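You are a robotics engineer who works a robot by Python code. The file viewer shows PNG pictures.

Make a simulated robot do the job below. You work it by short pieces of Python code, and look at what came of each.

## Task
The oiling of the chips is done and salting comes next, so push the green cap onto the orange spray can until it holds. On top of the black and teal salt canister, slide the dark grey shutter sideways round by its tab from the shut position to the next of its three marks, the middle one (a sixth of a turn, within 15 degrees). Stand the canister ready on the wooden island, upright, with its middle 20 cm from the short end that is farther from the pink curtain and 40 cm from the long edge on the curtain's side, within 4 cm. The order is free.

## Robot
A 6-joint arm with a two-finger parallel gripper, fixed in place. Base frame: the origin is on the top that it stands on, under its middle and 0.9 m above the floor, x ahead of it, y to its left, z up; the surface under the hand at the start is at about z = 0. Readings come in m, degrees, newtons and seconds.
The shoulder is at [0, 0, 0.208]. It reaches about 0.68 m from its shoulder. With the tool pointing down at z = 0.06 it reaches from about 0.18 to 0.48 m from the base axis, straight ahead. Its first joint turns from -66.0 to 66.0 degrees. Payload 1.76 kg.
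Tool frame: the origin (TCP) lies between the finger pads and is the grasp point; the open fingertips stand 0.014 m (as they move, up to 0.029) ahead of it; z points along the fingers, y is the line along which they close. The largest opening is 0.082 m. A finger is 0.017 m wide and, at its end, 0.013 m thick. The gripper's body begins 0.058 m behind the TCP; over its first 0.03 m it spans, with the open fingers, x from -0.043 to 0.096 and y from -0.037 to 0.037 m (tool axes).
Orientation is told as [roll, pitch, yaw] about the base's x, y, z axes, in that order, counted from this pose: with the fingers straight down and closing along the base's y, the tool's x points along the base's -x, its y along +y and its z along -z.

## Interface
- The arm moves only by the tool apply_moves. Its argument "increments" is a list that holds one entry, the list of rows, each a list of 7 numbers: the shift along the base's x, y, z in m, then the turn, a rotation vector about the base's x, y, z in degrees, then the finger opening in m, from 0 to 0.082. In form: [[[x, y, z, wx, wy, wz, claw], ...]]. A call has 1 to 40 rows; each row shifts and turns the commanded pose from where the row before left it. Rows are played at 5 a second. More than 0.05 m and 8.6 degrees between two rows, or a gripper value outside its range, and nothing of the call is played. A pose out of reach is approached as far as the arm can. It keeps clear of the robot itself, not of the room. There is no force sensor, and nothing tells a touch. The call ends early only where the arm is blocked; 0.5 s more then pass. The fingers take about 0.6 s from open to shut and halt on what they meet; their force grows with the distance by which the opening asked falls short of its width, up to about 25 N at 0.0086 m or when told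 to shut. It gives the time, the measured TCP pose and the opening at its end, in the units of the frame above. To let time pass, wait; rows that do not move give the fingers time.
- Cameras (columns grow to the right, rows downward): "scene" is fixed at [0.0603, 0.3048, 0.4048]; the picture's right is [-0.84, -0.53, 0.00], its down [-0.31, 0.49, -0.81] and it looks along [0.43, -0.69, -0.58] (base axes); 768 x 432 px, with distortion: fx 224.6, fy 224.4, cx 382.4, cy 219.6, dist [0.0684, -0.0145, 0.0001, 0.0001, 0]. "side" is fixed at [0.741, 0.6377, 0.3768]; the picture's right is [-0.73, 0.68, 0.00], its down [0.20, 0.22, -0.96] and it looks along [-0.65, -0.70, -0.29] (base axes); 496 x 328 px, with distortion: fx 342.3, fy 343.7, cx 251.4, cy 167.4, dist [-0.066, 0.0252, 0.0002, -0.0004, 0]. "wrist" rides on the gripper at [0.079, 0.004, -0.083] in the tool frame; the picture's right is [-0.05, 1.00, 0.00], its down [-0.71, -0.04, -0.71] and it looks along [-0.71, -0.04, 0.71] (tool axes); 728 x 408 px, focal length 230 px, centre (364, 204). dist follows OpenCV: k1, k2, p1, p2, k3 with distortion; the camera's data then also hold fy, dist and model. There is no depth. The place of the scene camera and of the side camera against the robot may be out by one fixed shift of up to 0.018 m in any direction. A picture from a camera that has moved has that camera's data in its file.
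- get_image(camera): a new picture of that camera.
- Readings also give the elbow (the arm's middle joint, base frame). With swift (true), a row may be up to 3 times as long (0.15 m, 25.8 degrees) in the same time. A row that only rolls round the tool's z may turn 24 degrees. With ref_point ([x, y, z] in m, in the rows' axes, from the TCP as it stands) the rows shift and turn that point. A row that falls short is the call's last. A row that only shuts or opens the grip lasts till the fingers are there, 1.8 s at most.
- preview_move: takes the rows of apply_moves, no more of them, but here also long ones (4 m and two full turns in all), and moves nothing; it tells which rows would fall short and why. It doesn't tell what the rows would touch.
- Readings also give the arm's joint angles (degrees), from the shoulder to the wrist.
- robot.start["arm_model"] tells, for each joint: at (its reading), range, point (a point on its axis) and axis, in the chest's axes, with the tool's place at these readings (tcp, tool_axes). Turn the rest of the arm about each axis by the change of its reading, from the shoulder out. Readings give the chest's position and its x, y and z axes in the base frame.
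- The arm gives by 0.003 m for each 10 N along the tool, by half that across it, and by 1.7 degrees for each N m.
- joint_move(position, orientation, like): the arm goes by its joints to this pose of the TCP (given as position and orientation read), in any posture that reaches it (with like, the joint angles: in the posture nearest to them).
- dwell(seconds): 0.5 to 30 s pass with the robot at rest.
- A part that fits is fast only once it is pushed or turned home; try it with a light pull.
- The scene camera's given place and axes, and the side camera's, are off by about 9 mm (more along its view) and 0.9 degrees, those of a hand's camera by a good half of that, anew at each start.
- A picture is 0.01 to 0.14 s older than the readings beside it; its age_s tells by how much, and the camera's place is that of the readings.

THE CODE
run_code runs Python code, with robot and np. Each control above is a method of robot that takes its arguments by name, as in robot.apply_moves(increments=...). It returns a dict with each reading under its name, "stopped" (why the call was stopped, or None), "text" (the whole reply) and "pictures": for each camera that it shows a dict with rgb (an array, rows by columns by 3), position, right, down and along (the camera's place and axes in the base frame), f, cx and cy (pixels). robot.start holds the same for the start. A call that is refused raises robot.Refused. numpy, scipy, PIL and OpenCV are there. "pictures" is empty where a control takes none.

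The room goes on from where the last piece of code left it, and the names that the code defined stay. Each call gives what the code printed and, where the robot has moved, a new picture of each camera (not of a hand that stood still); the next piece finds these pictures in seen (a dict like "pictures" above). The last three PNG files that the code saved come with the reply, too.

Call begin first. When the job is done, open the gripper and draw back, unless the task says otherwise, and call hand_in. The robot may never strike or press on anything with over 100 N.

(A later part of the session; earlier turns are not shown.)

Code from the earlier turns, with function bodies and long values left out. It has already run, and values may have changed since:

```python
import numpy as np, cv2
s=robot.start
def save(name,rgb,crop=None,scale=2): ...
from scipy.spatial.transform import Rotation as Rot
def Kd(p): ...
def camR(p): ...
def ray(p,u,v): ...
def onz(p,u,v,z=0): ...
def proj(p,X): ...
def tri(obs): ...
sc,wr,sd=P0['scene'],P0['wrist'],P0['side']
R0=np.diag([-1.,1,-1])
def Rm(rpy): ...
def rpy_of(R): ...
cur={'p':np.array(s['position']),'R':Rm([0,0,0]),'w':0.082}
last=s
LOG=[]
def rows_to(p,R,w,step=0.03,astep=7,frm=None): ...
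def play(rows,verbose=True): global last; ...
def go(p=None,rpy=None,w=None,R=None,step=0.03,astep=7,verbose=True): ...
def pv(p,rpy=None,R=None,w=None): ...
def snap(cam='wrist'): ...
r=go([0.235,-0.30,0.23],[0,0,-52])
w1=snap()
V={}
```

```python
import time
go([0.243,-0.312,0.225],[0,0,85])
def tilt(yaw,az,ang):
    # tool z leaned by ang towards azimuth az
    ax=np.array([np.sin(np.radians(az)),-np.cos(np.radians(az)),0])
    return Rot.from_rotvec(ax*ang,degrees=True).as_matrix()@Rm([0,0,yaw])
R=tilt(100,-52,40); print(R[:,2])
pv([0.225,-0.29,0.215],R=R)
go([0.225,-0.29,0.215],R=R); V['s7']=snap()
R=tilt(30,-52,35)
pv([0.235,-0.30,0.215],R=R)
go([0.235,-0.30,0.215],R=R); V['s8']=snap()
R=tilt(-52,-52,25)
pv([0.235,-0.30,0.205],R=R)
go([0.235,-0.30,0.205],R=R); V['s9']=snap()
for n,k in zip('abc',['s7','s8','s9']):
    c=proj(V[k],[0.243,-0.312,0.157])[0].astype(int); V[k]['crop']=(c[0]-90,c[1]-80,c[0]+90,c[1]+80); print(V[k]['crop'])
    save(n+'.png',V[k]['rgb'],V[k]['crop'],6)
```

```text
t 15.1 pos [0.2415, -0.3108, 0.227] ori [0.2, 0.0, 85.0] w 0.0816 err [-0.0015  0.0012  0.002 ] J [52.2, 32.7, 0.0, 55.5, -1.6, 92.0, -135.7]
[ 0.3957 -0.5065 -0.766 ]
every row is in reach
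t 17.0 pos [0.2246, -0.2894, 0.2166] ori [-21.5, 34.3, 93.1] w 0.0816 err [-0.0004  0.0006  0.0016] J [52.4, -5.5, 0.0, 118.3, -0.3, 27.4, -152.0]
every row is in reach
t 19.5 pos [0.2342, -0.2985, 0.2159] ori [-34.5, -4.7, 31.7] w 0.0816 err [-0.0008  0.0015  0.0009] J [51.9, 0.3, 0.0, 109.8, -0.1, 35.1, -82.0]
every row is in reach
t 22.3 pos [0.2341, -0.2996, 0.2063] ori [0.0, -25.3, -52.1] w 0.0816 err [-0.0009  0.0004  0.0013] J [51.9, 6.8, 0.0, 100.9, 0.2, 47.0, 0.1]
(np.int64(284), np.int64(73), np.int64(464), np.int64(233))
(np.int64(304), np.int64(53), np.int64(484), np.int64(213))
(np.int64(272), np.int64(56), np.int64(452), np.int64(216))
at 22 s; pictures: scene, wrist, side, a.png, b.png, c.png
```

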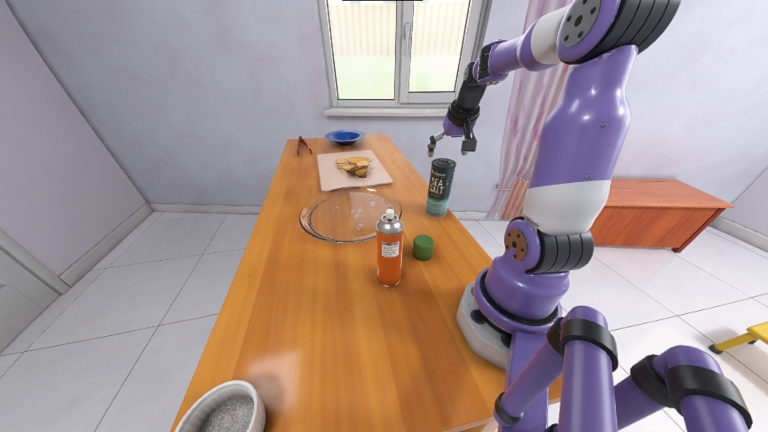

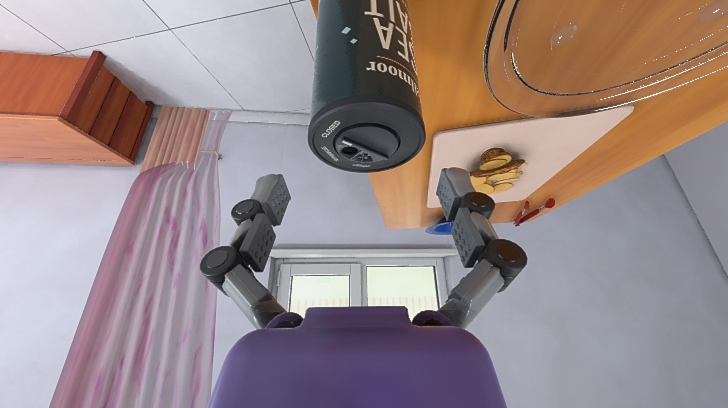

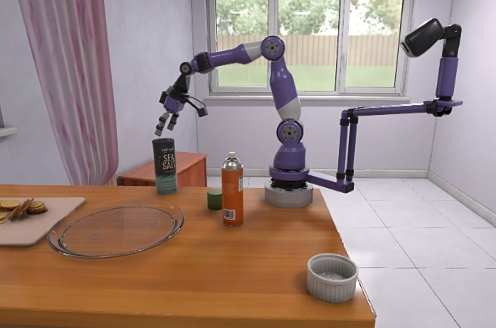

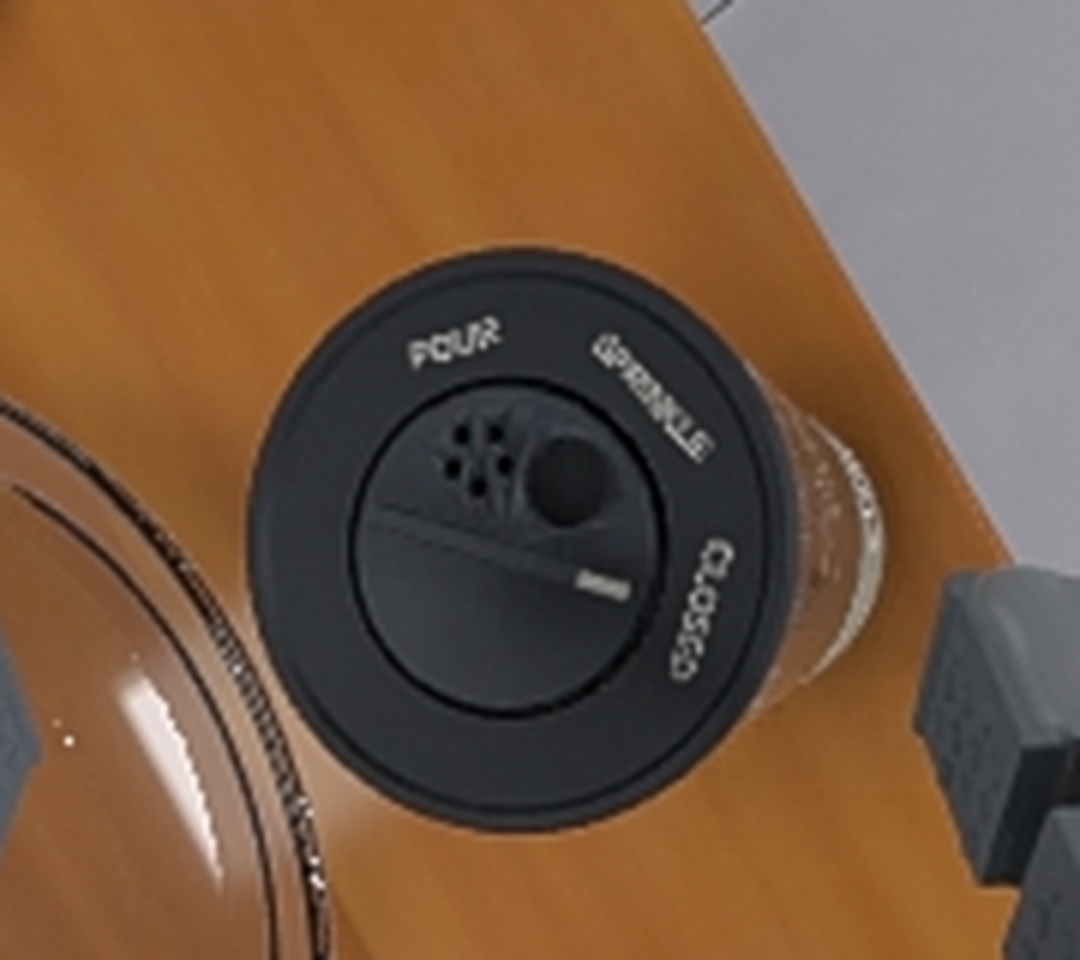

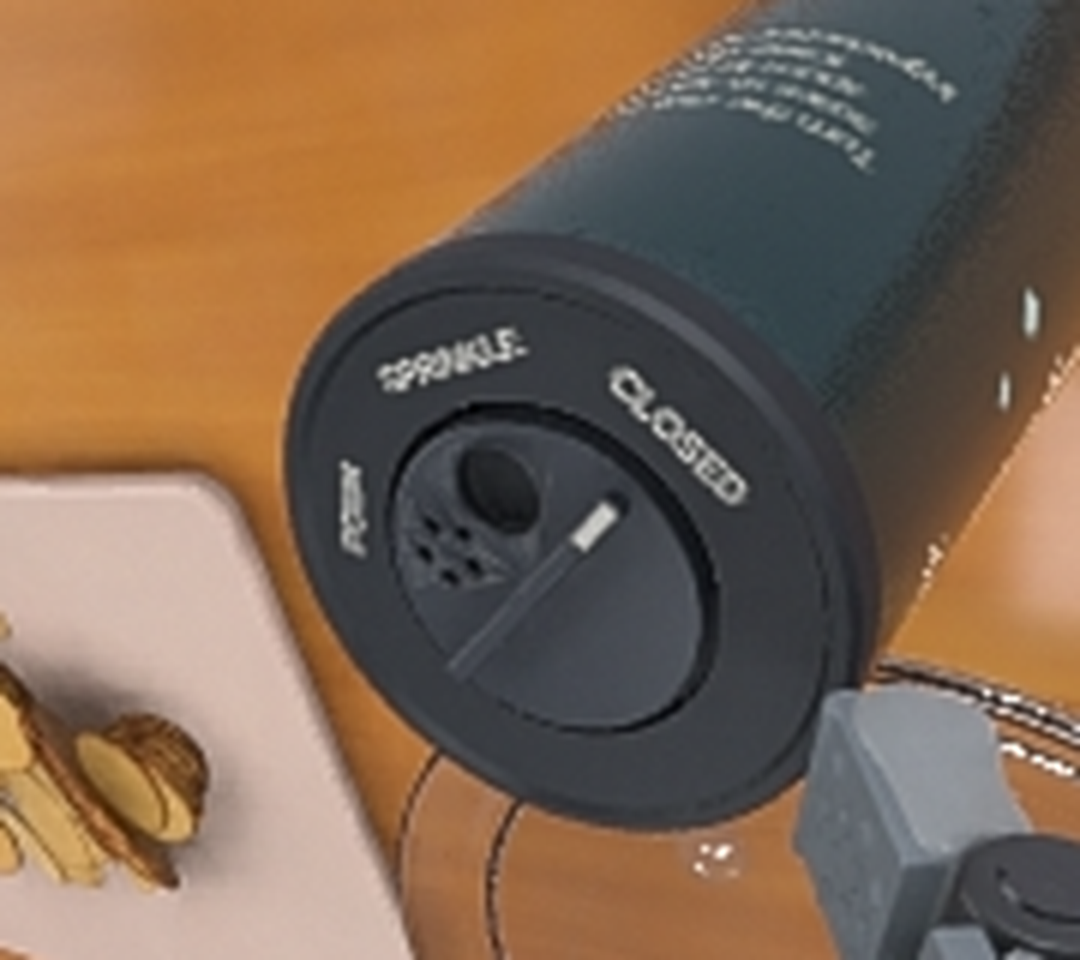

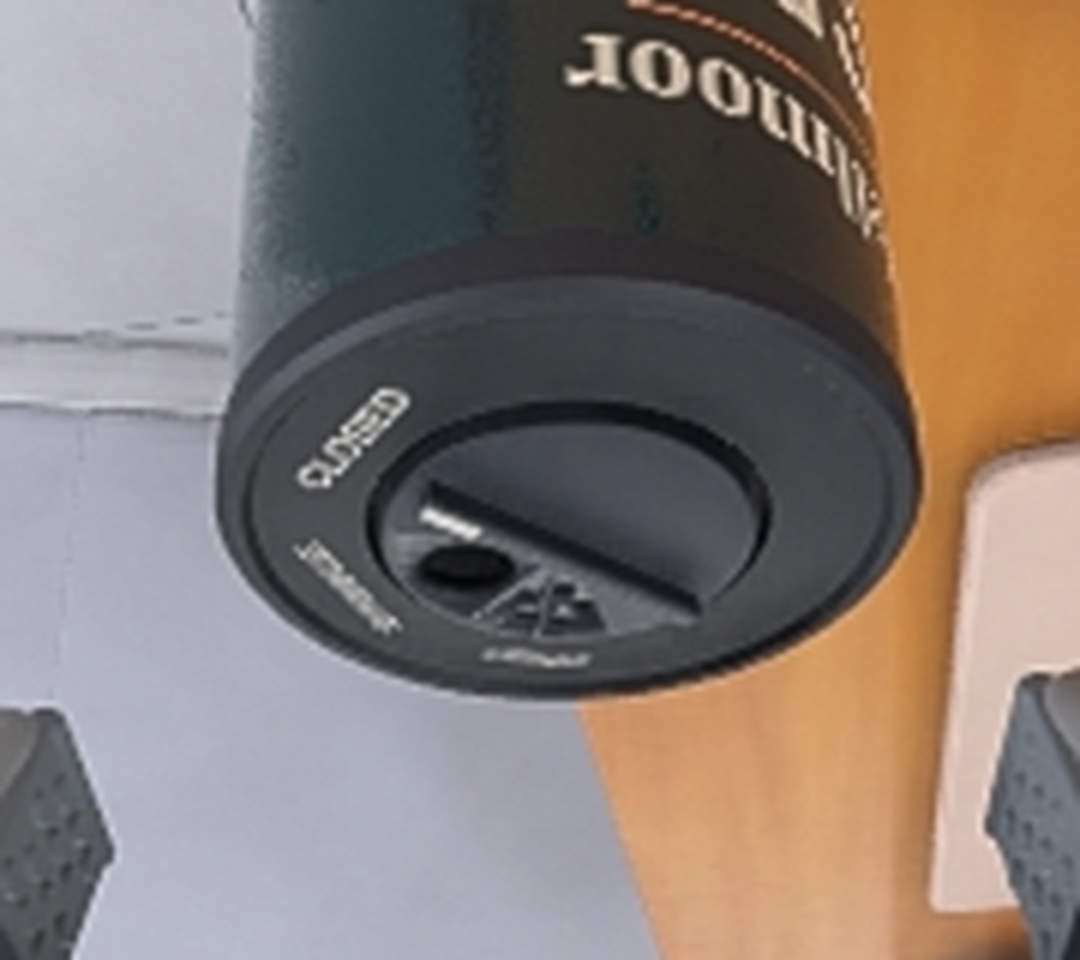

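```python
from scipy.optimize import least_squares
names=['white','big','small','CLOSED','POUR','SPR']
raw={'s1':[(425,444),(442,541),(532,600),(332,351),(516,693),(320,578)],
's2':[(353,555),(461,601),(569,588),(253,546),(650,662),(427,692)],
's3':[(389,646),(510,616),(574,545),(340,686),(709,546),(567,698)],
's4':[(592,431),(495,496),(509,594),(583,300),(407,648),(369,442)],
's5':[(683,524),(548,499),(478,577),(758,423),(342,551),(499,380)],
's6':[(682,621),(592,526),(482,538),(783,586),(398,435),(657,413)],
's7':[(603,585),(566,481),(479,459),(702,609),(455,342),(652,398)],
's8':[(595,526),(499,490),(449,550),(677,437),(351,508),(452,360)],
's9':[(451,523),(465,568),None,(354,439),(536,658),(348,589)],
's0':[(533,599),(543,666),(600,706),(471,539),(592,773),(459,694)]}
OBS=[]
for k,l in raw.items():
    if k=='s0': o,scl=(244,20),5
    else: o,scl=V[k].get('crop',(274,70))[:2],6
    for n,q in zip(names,l):
        if q: OBS.append((k,n,o[0]+q[0]/scl,o[1]+q[1]/scl))
V['st']=dict(wr); V['st']['tp']=np.array(s['position']); V['st']['tR']=Rm(s['orientation'])
OBS+= [('st','white',551/2,304/2),('st','big',543/2,315/2),('st','CLOSED',553/2,288/2)][:1]
def corr(p,d):
    R=camR(p); q=dict(p)
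    q['position']=np.array(p['position'])+R.T@d[:3]
    R2=(R.T@Rot.from_rotvec(d[3:6]).as_matrix()).T
    q['right'],q['down'],q['along']=R2
    if len(d)>6: q['f']=p['f']*(1+d[6])
    return q
def BA(OBS,usef=False,sp=0.0003,sr=0.1):
    pn=sorted({o[1] for o in OBS}); vn=sorted({o[0] for o in OBS})
    X0=np.array([tri([(V[k],u,v) for k,m,u,v in OBS if m==n])[0] for n in pn])
    def f(x):
        d=x[:7].copy(); X=x[7:7+3*len(pn)].reshape(-1,3); e=x[7+3*len(pn):].reshape(-1,6)
        C={k:corr(corr(V[k],d),e[i]) for i,k in enumerate(vn)}
        r=[(proj(C[k],X[pn.index(n)])[0]-[u,v])/0.4 for k,n,u,v in OBS]
        return np.concatenate([np.ravel(r),d[:3]/0.005,d[3:6]/np.radians(0.6),[d[6]/(0.01 if usef else 1e-5)],(e[:,:3]/sp).ravel(),(e[:,3:]/np.radians(sr)).ravel()])
    x0=np.concatenate([np.zeros(7),X0.ravel(),np.zeros(6*len(vn))])
    so=least_squares(f,x0,x_scale=0.001,loss='soft_l1')
    cov=np.linalg.inv(so.jac.T@so.jac); sd_=np.sqrt(np.diag(cov))
    x=so.x; print('d',x[:3],np.degrees(x[3:6]),x[6],'sd',sd_[:3],np.degrees(sd_[3:6]),sd_[6])
    res=so.fun[:2*len(OBS)].reshape(-1,2)*0.4; print('rms',np.sqrt((res**2).mean()))
    X={n:x[7+3*i:10+3*i] for i,n in enumerate(pn)}
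    for i,n in enumerate(pn): print(n,X[n],sd_[7+3*i:10+3*i])
    print('view err',{k:np.round(x[7+3*len(pn):].reshape(-1,6)[i,:3]*1000,1).tolist() for i,k in enumerate(vn)})
    return x[:7],X,res
D,X,res=BA(OBS)
D2,X2,res2=BA(OBS,True)
```

```text
d [-0.0006 -0.0015  0.0013] [-0.1491  0.7603 -0.4513] 1.1652348133566462e-08 sd [0.0008 0.0009 0.0023] [0.2496 0.316  0.354 ] 1.0000008829074005e-05
rms 0.20111996803430113
CLOSED [ 0.2176 -0.3038  0.1674] [0.0005 0.0003 0.0007]
POUR [ 0.2529 -0.326   0.1675] [0.0003 0.0004 0.0007]
SPR [ 0.2288 -0.3251  0.1674] [0.0004 0.0004 0.0007]
big [ 0.2358 -0.314   0.1681] [0.0003 0.0002 0.0007]
small [ 0.2466 -0.3143  0.1686] [0.0003 0.0002 0.0007]
white [ 0.228  -0.3042  0.1716] [0.0004 0.0002 0.0007]
view err {'s0': [-0.7, 0.0, 0.0], 's1': [0.2, -0.2, -0.0], 's2': [0.3, -0.0, 0.1], 's3': [0.1, 0.1, -0.0], 's4': [-0.2, -0.2, -0.1], 's5': [0.5, 0.2, 0.0], 's6': [-1.3, 0.1, 0.0], 's7': [-0.1, -0.1, -0.0], 's8': [0.2, -0.1, -0.1], 's9': [-0.2, 0.1, 0.0], 'st': [0.1, 0.0, 0.0]}
d [-0.0003 -0.0013 -0.0003] [-0.04    0.5965 -0.4003] 0.01282513971635001 sd [0.0009 0.0009 0.0029] [0.2723 0.3504 0.3528] 0.013918005160670129
rms 0.19621514932123946
CLOSED [ 0.2177 -0.3037  0.1673] [0.0005 0.0003 0.0007]
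POUR [ 0.2528 -0.326   0.1675] [0.0003 0.0004 0.0007]
SPR [ 0.2288 -0.325   0.1674] [0.0003 0.0004 0.0007]
big [ 0.2358 -0.314   0.1681] [0.0003 0.0002 0.0007]
small [ 0.2466 -0.3143  0.1686] [0.0003 0.0002 0.0007]
white [ 0.228  -0.3041  0.1715] [0.0004 0.0002 0.0007]
view err {'s0': [-0.6, -0.0, 0.0], 's1': [0.2, -0.2, -0.0], 's2': [0.3, -0.0, 0.1], 's3': [0.1, 0.1, -0.0], 's4': [-0.2, -0.2, -0.1], 's5': [0.5, 0.2, 0.0], 's6': [-1.3, 0.1, 0.0], 's7': [-0.0, -0.1, -0.0], 's8': [0.2, -0.1, -0.1], 's9': [-0.2, 0.1, 0.0], 'st': [0.1, 0.0, 0.0]}
at 22 s; pictures: none, as the robot has not moved
```

```python
go([0.23,-0.29,0.27],[0,0,-52])
go([0.26,-0.12,0.27],[0,0,-25]); V['m0']=snap()
go([0.23,0.013,0.25],[0,0,0]); V['c0']=snap()
print(tri([(corr(V['st'],D),1071/2,297/2),(corr(V['c0'],D),364,140)]))
save('a.png',V['m0']['rgb'],scale=2)
save('b.png',V['c0']['rgb'],(274,30,454,190),6)
```

```text
t 23.5 pos [0.2298, -0.2882, 0.2717] ori [-0.1, -0.2, -52.1] w 0.0816 err [-0.0002  0.0018  0.0017] J [51.5, 26.6, 0.0, 54.7, -0.5, 98.6, 1.1]
t 25.2 pos [0.259, -0.1196, 0.2723] ori [0.0, -0.3, -25.3] w 0.0816 err [-0.001   0.0004  0.0023] J [24.5, 2.5, 0.0, 86.3, 0.8, 90.9, -0.1]
t 26.5 pos [0.2301, 0.0154, 0.2521] ori [-0.1, -0.2, 0.2] w 0.0816 err [0.0001 0.0024 0.0021] J [-4.0, -11.3, 0.0, 105.0, 0.8, 86.1, 2.9]
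(array([0.2332, 0.016 , 0.1811]), [0.0031, 0.0031])
at 27 s; pictures: scene, wrist, side, a.png, b.png
```

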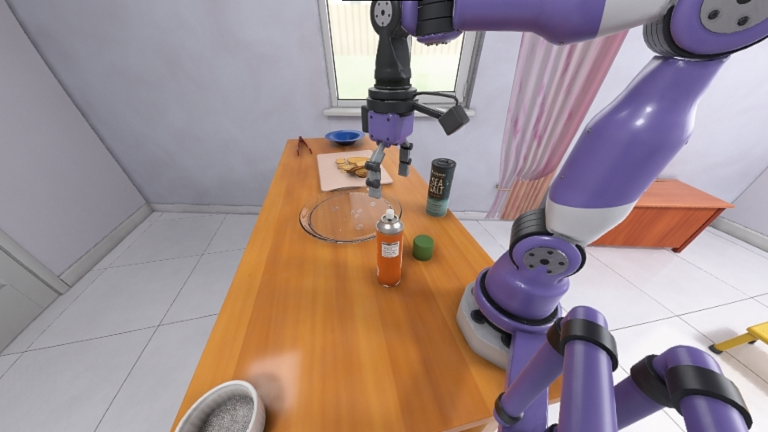

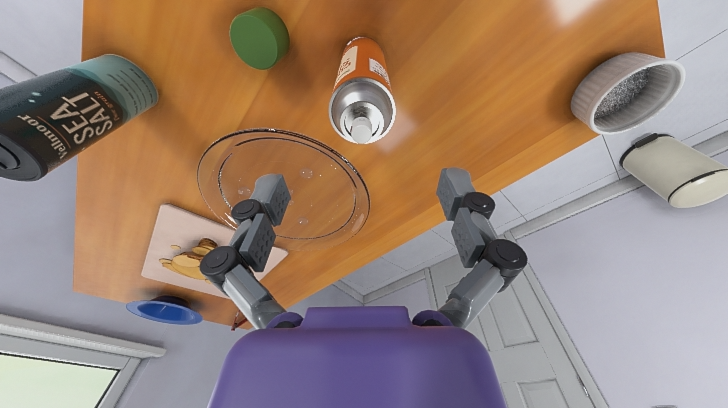

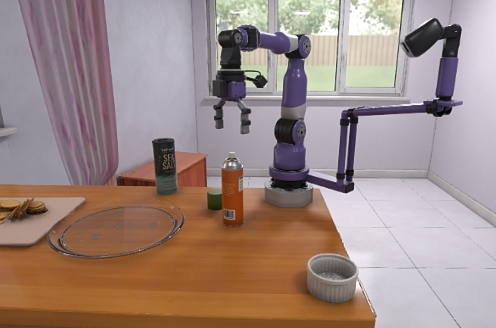

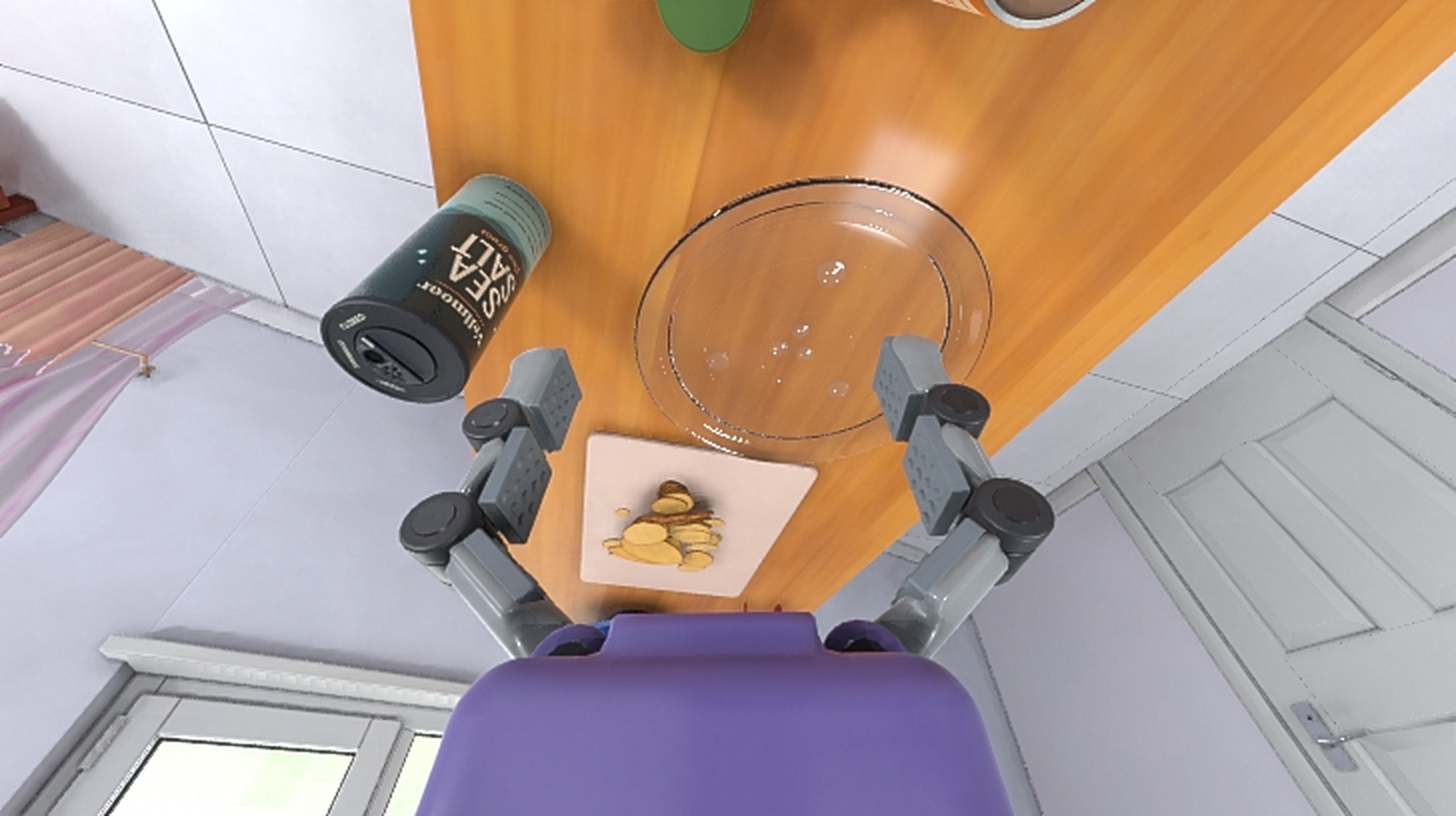

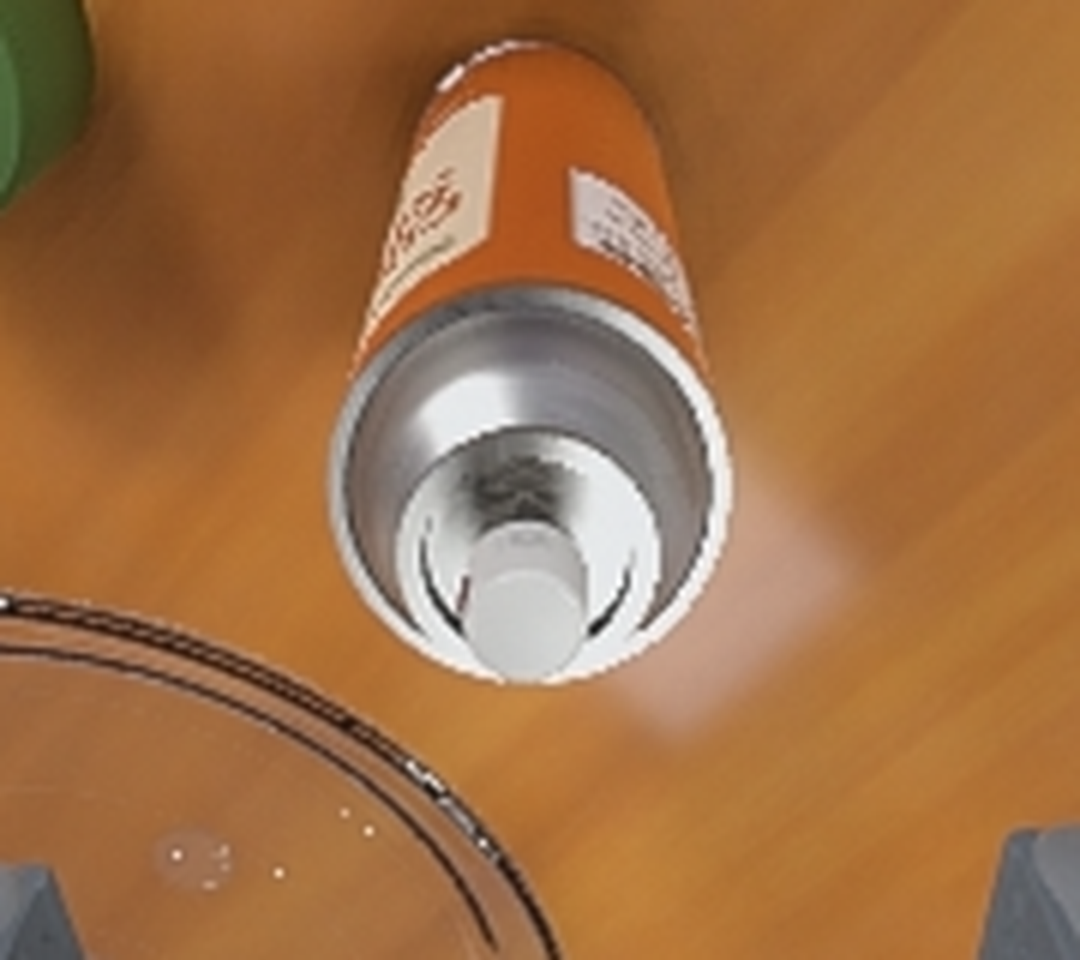

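```python
go([0.232,0.013,0.23],[0,0,-70]); V['c1']=snap()
go([0.232,0.013,0.23],[0,0,-140]); V['c2']=snap()
go([0.232,0.013,0.23],[0,0,70],astep=8.5); V['c3']=snap()
for n,k in zip('abc',['c1','c2','c3']): save(n+'.png',V[k]['rgb'],(274,50,454,210),6)
```

```text
t 29.0 pos [0.2316, 0.013, 0.2311] ori [0.1, -0.1, -70.0] w 0.0816 err [-0.0004 -0.      0.0011] J [-3.2, -10.8, 0.0, 109.7, -0.1, 81.0, 73.3]
t 31.5 pos [0.2314, 0.013, 0.2315] ori [0.0, -0.2, -140.2] w 0.0816 err [-0.0006 -0.      0.0015] J [-3.5, -10.5, 0.0, 109.3, 0.8, 81.4, 142.9]
t 32.6 pos [0.2317, 0.013, 0.2331] ori [1.0, -0.1, -175.8] w 0.0816 err [-0.0003 -0.      0.0031] J [-5.5, -10.2, 0.0, 108.3, 7.7, 82.1, 173.5]
at 33 s; pictures: scene, wrist, side, a.png, b.png, c.png
```

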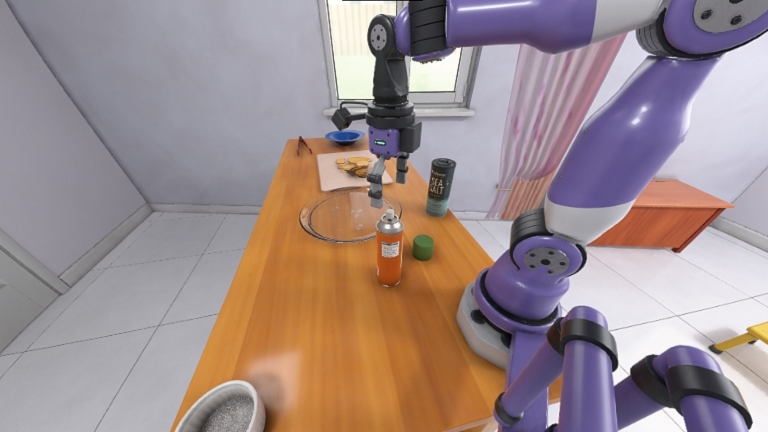

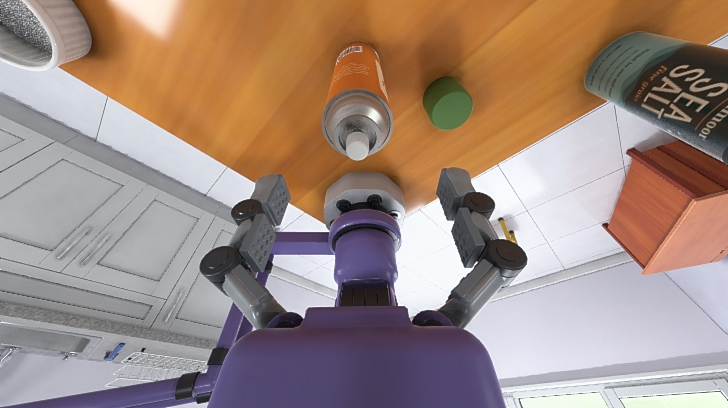

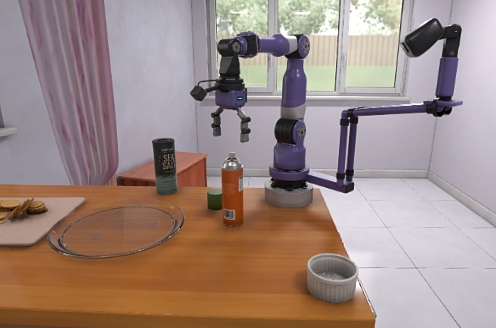

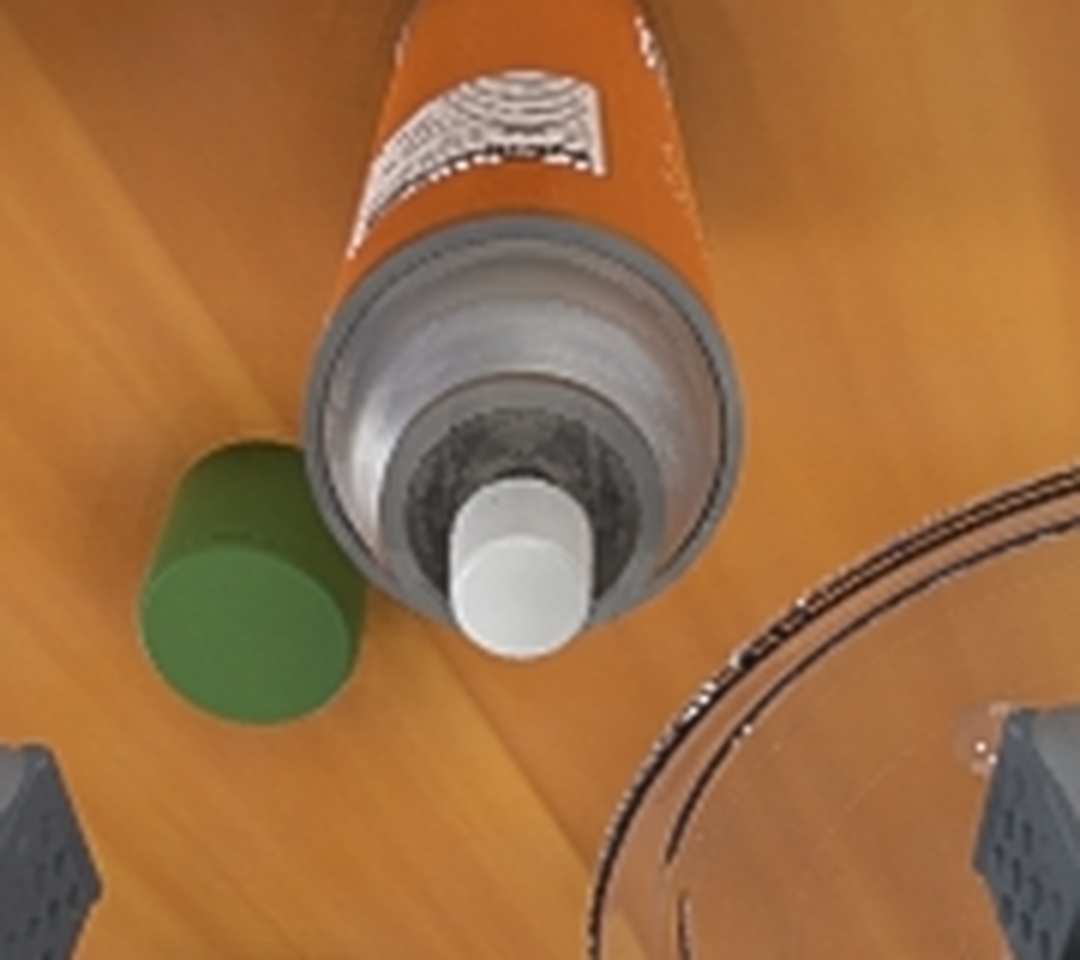

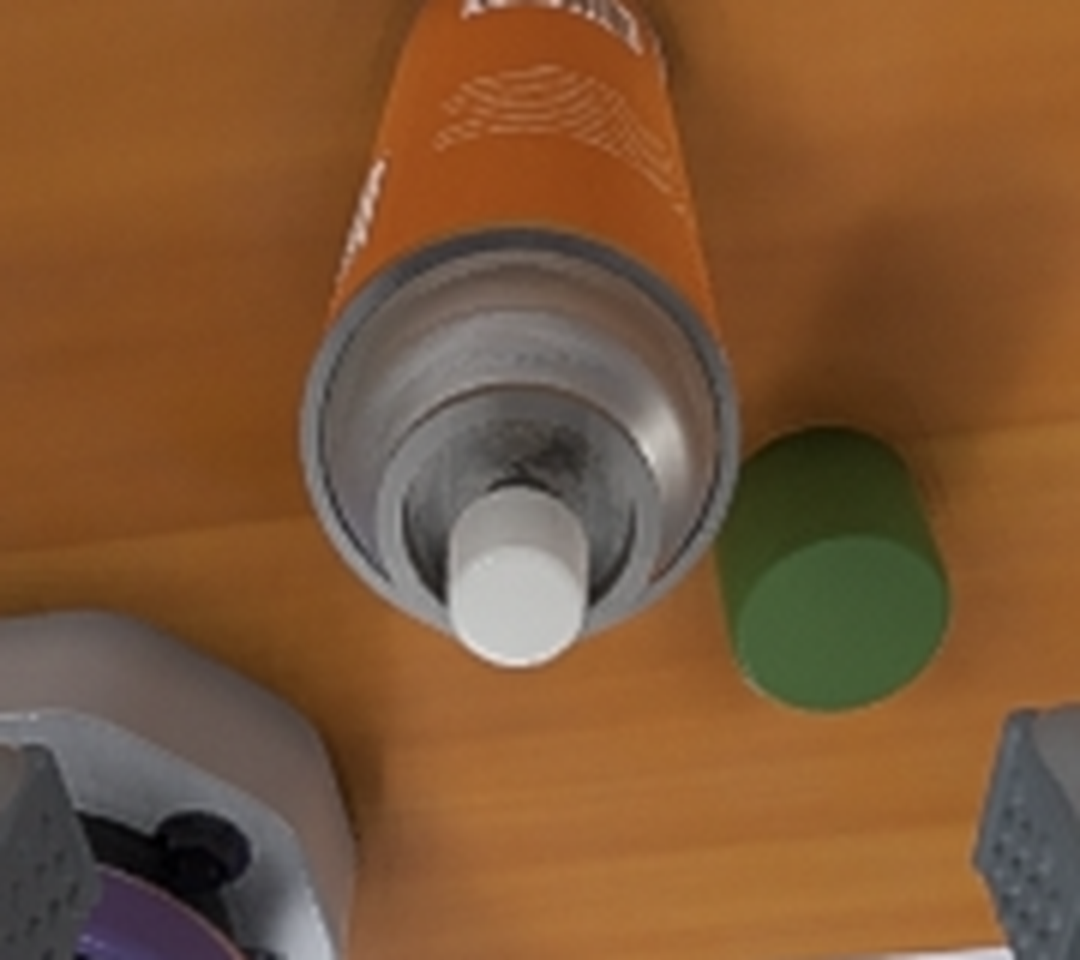

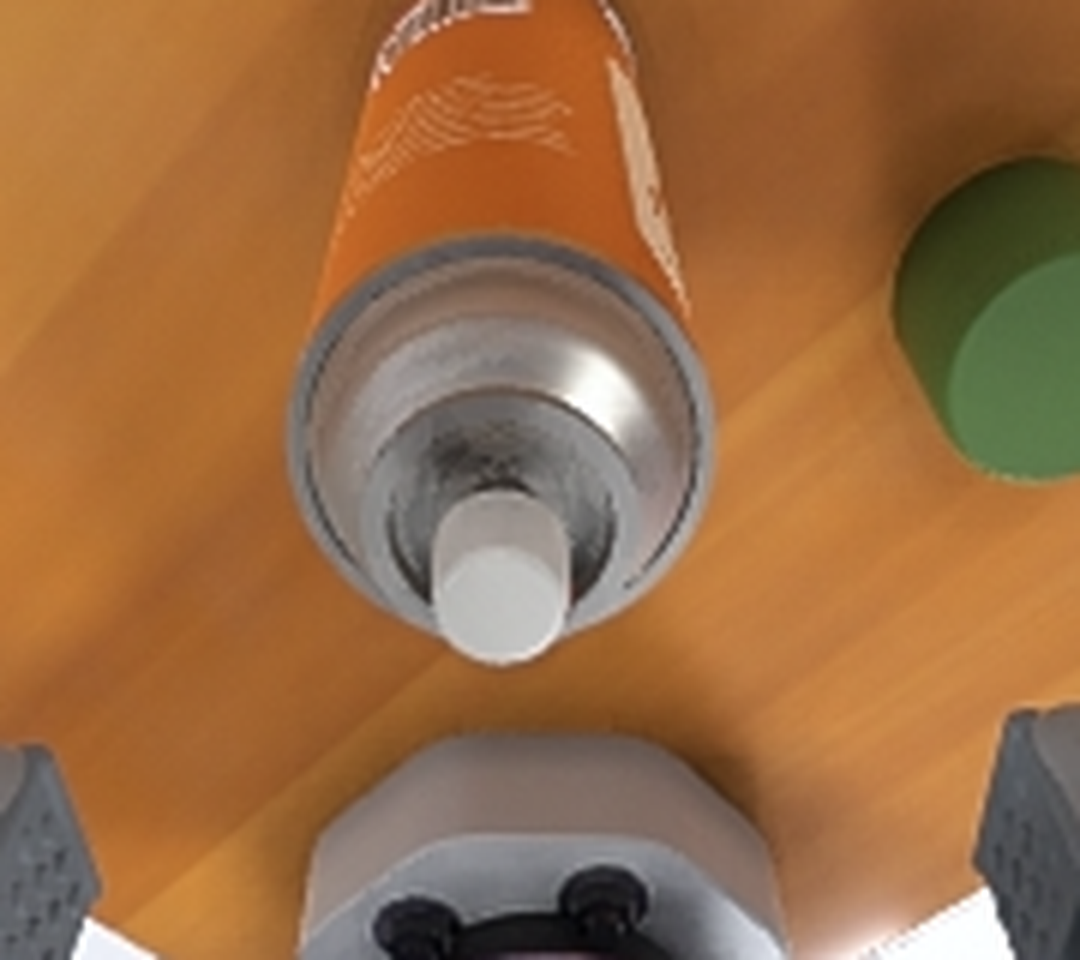

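```python
print(last['text'])
def sync():
    cur['p']=np.array(last['position']); cur['R']=Rm(last['orientation'])
sync()
r=go([0.232,0.013,0.233],[0,0,-90]); print(r['text'])
```

```text
t: 32.6
position: [0.2317, 0.013, 0.2331]
orientation: [1.0, -0.1, -175.8]
width: 0.0816
joint angles: [-5.5, -10.2, 0.0, 108.3, 7.7, 82.1, 173.5]
elbow: [-0.0152, -0.0021, 0.4411]
out of reach, approached as far as the arm can: row 5 (row 5: joint 6 at its end (1 is at the shoulder); short by 0.003 m and 6.0 degrees)
joints allow a turn about the tool's z of: [0.0, -340.0]
chest position: [0.0001, 0.0001, 0.2069]
chest axes: [[1.0, 0.0, 0.0], [0.0, 1.0, 0.0], [0.0, 0.0, 1.0]]
t 35.7 pos [0.2326, 0.0107, 0.2328] ori [0.3, -0.2, -89.6] w 0.0816 err [ 0.0006 -0.0023 -0.0002] J [-3.2, -10.8, 0.0, 109.0, 1.7, 81.5, 91.1]
t: 35.7
position: [0.2326, 0.0107, 0.2328]
orientation: [0.3, -0.2, -89.6]
width: 0.0816
joint angles: [-3.2, -10.8, 0.0, 109.0, 1.7, 81.5, 91.1]
elbow: [-0.0187, -0.0011, 0.441]
joints allow a turn about the tool's z of: [80.0, -260.0]
chest position: [0.0001, 0.0001, 0.2069]
chest axes: [[1.0, 0.0, 0.0], [0.0, 1.0, 0.0], [0.0, 0.0, 1.0]]
at 36 s; pictures: scene, wrist, side
```

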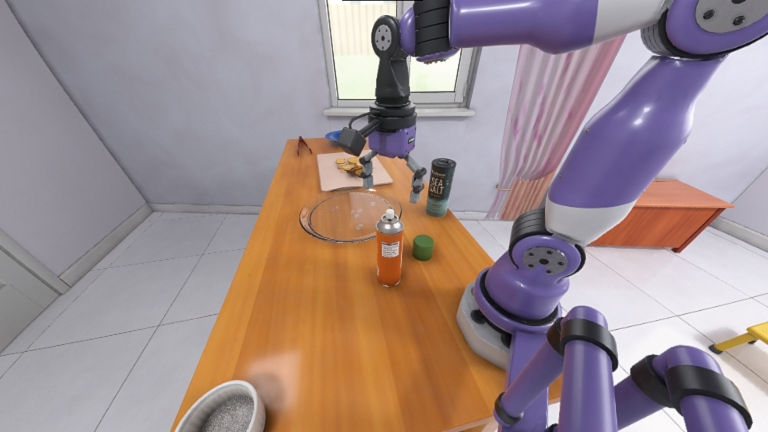

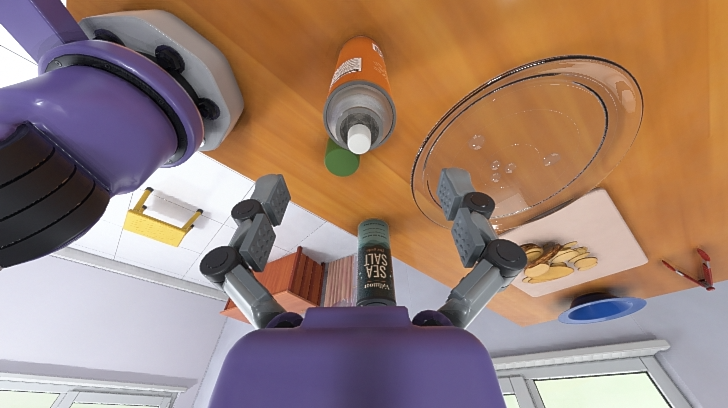

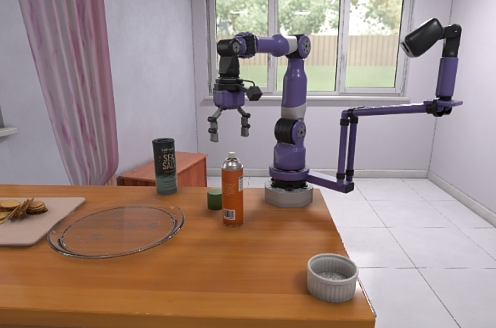

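```python
V['c4']=snap()
def play(rows,verbose=True):
    global last
    for i in range(0,len(rows),40):
        ch=[[float(x) for x in r] for r in rows[i:i+40]]
        r=robot.apply_moves(increments=[ch]); last=r
        for q in ch:
            cur['p']=cur['p']+np.array(q[:3]); cur['R']=Rot.from_rotvec(q[3:6],degrees=True).as_matrix()@cur['R']; cur['w']=q[6]
        if r['stopped'] or 'out of reach' in r['text'] or 'short by' in r['text']:
            print('STOPPED',r['stopped'],r['text']); sync(); raise RuntimeError('move ended early')
    if verbose: print('t',r['t'],'pos',r['position'],'ori',r['orientation'],'w',r['width'],'err',np.array(r['position'])-cur['p'],'J',r['joint angles'])
    return r
go([0.232,0.013,0.233],[0,0,0]); V['c5']=snap()
go([0.232,0.013,0.233],[0,0,80]); V['c6']=snap()
R=tilt(80,80,35)
pv([0.232,0.013,0.235],R=R)
for n,k in zip('abc',['c4','c5','c6']): save(n+'.png',V[k]['rgb'],(274,50,454,210),6)
```

```text
t 39.1 pos [0.2313, 0.0117, 0.2337] ori [0.3, -0.5, 0.0] w 0.0816 err [-0.0007 -0.0013  0.0007] J [-2.4, -11.2, 0.0, 109.4, -1.8, 81.4, 4.1]
t 41.9 pos [0.232, 0.0117, 0.2322] ori [0.3, -0.2, 79.9] w 0.0816 err [-0.     -0.0013 -0.0008] J [-2.2, -10.5, 0.0, 109.0, -2.0, 81.8, -75.9]
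would fall short: row 5 (row 5: joint 4 at its end (1 is at the shoulder); short by 0.002 m and 4.0 degrees; no clear posture reaches the last pose from here; it does with the tool turned by [-2.0, -12.0, -9.0] degrees about the base axes)
at 42 s; pictures: scene, wrist, side, a.png, b.png, c.png
```

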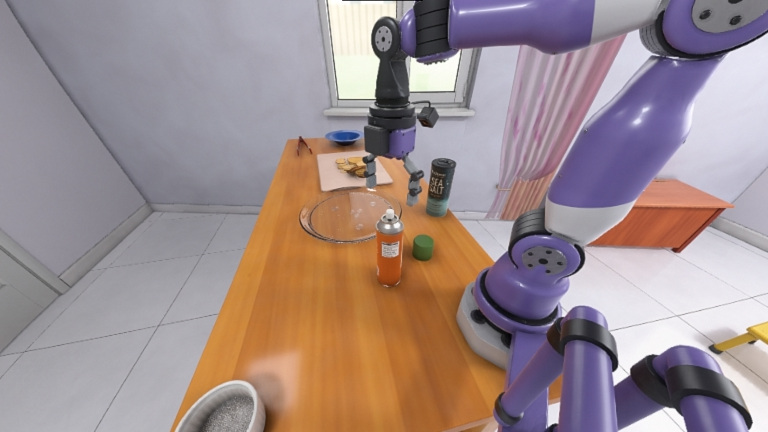

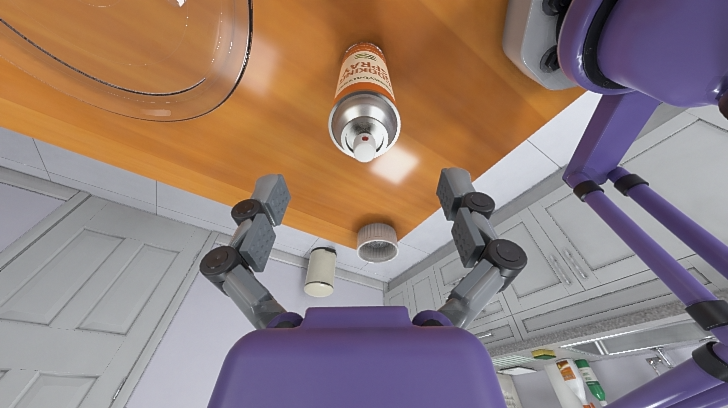

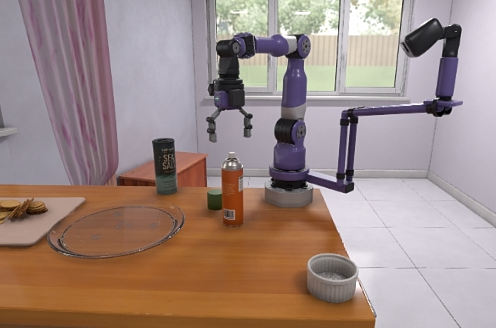

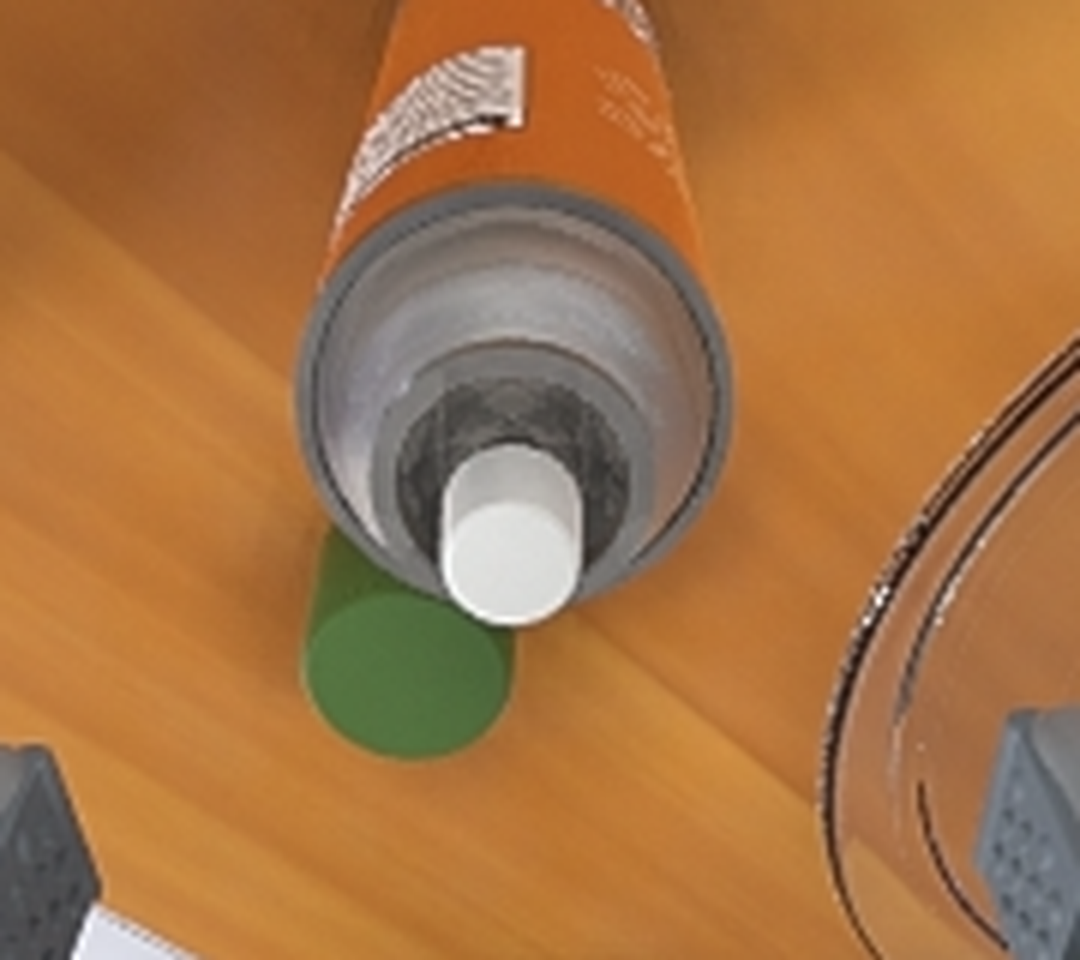

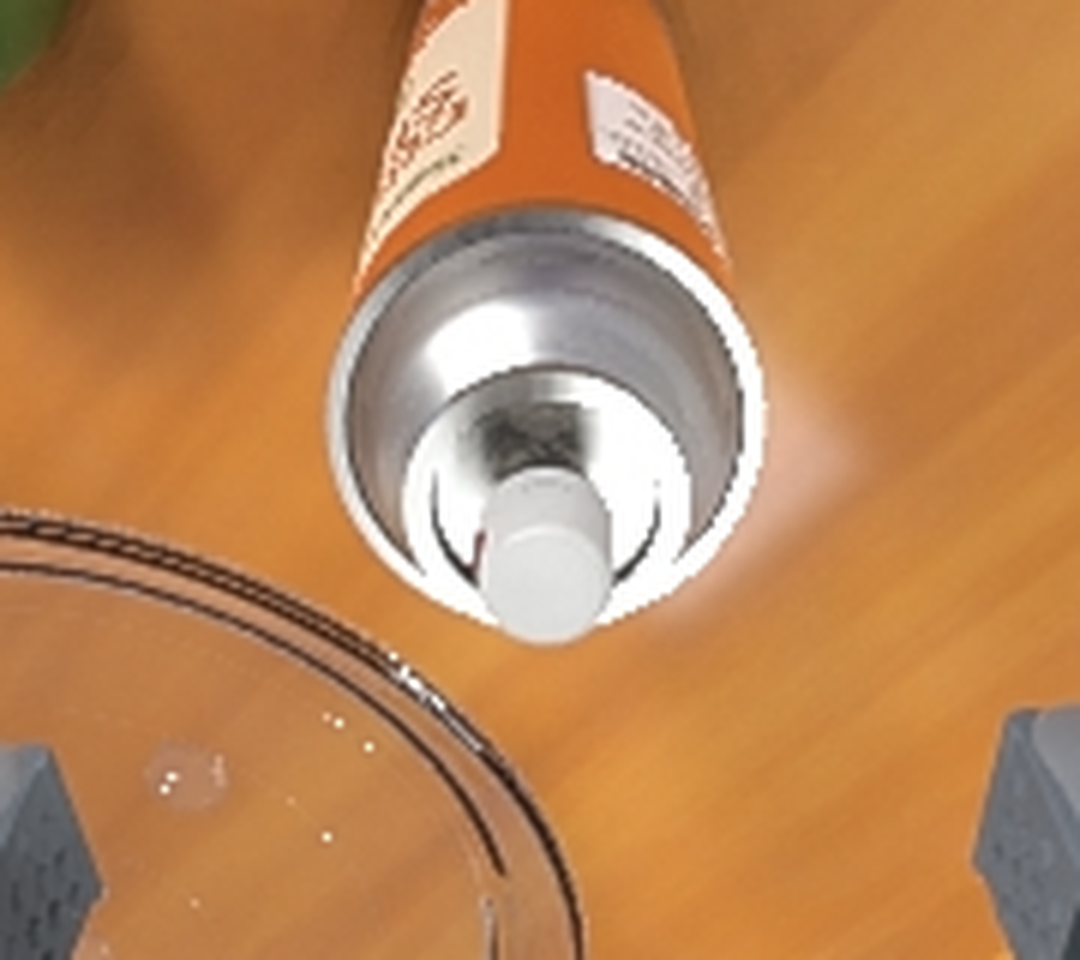

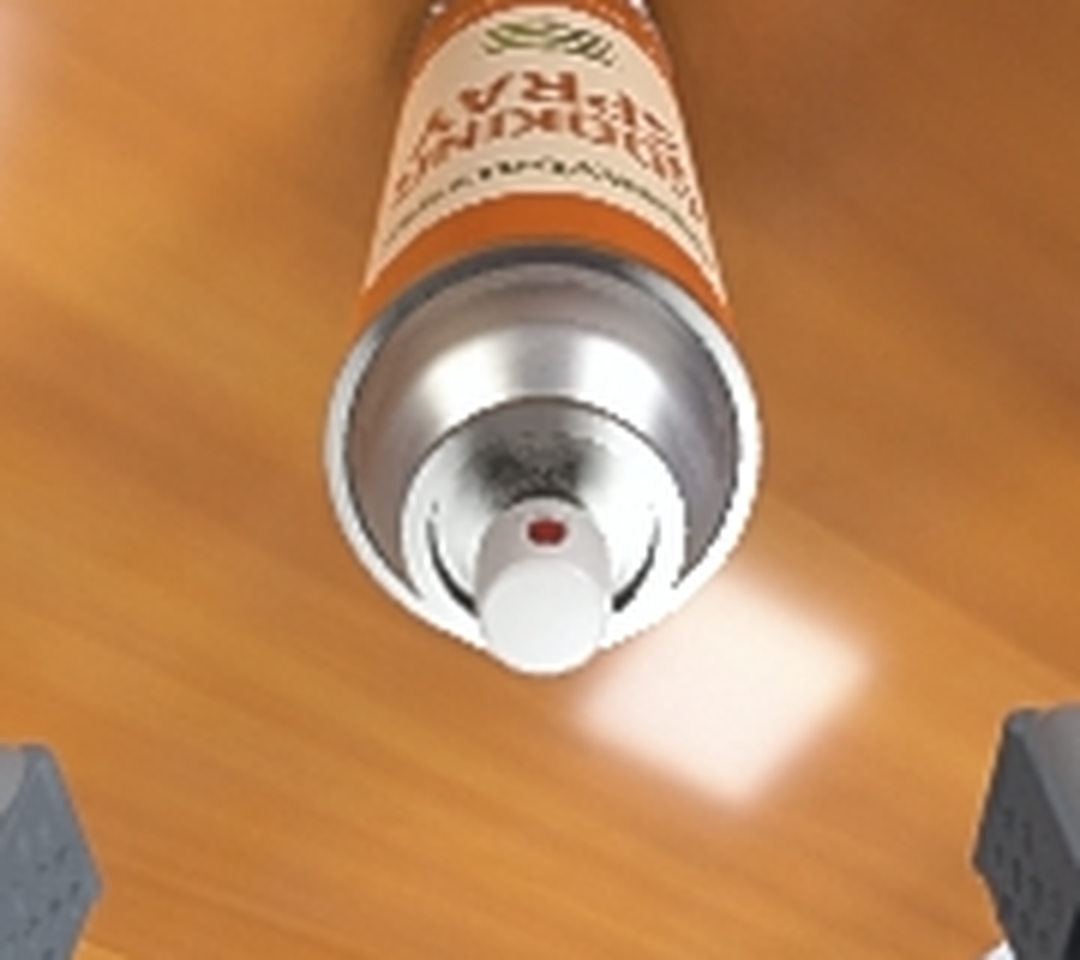

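```python
for k,q in {'c0':(526,625),'c1':(521,596),'c2':(517,605),'c3':(502,604),'c4':(512,562),'c5':(546,585),'c6':(544,617)}.items():
    OBS.append((k,'noz',274+q[0]/6,(30 if k=='c0' else 50)+q[1]/6))
OBS.append(('st','noz',1071/2,297/2))
for k,q in {'c1':(246,635),'c2':(842,623),'c4':(406,676)}.items(): OBS.append((k,'cap',274+q[0]/6,50+q[1]/6))
# SIFT tracks
mask=np.full((408,728),255,np.uint8)
cv2.fillPoly(mask,[np.array([(250,168),(295,168),(295,215),(275,275),(300,300),(420,300),(450,270),(432,210),(436,162),(478,162),(500,200),(532,250),(525,285),(480,330),(515,408),(200,408),(230,325),(195,275),(200,245)])],0)
sift=cv2.SIFT_create(contrastThreshold=0.02,enable_precise_upscale=True) if 'enable_precise_upscale' in (cv2.SIFT_create.__doc__ or '') else cv2.SIFT_create(contrastThreshold=0.02)
print(cv2.__version__, 'enable_precise_upscale' in (cv2.SIFT_create.__doc__ or ''))
F={}
for k,p in V.items():
    kp,de=sift.detectAndCompute(cv2.cvtColor(p['rgb'],cv2.COLOR_RGB2GRAY),mask); F[k]=(np.array([q.pt for q in kp])+0.5,de)
ks=list(V); bf=cv2.BFMatcher(); M=[]
for i,a in enumerate(ks):
    for b in ks[i+1:]:
        ca,cb=corr(V[a],D),corr(V[b],D)
        if np.linalg.norm(ca['position']-cb['position'])<0.03: continue
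        for m,n in bf.knnMatch(F[a][1],F[b][1],k=2):
            if m.distance<0.7*n.distance:
                pa,pb=F[a][0][m.queryIdx],F[b][0][m.trainIdx]
                Xm,_=tri([(ca,*pa),(cb,*pb)])
                if (Xm-ca['position'])@ca['along']<0.03 or (Xm-cb['position'])@cb['along']<0.03 or np.hypot(*Xm[:2])<0.15: continue
                e=max(np.linalg.norm(proj(ca,Xm)[0]-pa),np.linalg.norm(proj(cb,Xm)[0]-pb))
                if e<2.5: M.append((a,b,pa,pb,Xm,e))
print(len(M),np.median([m[5] for m in M]))
```

```text
4.12.0 True
730 0.6324276597972022
at 42 s; pictures: none, as the robot has not moved
```

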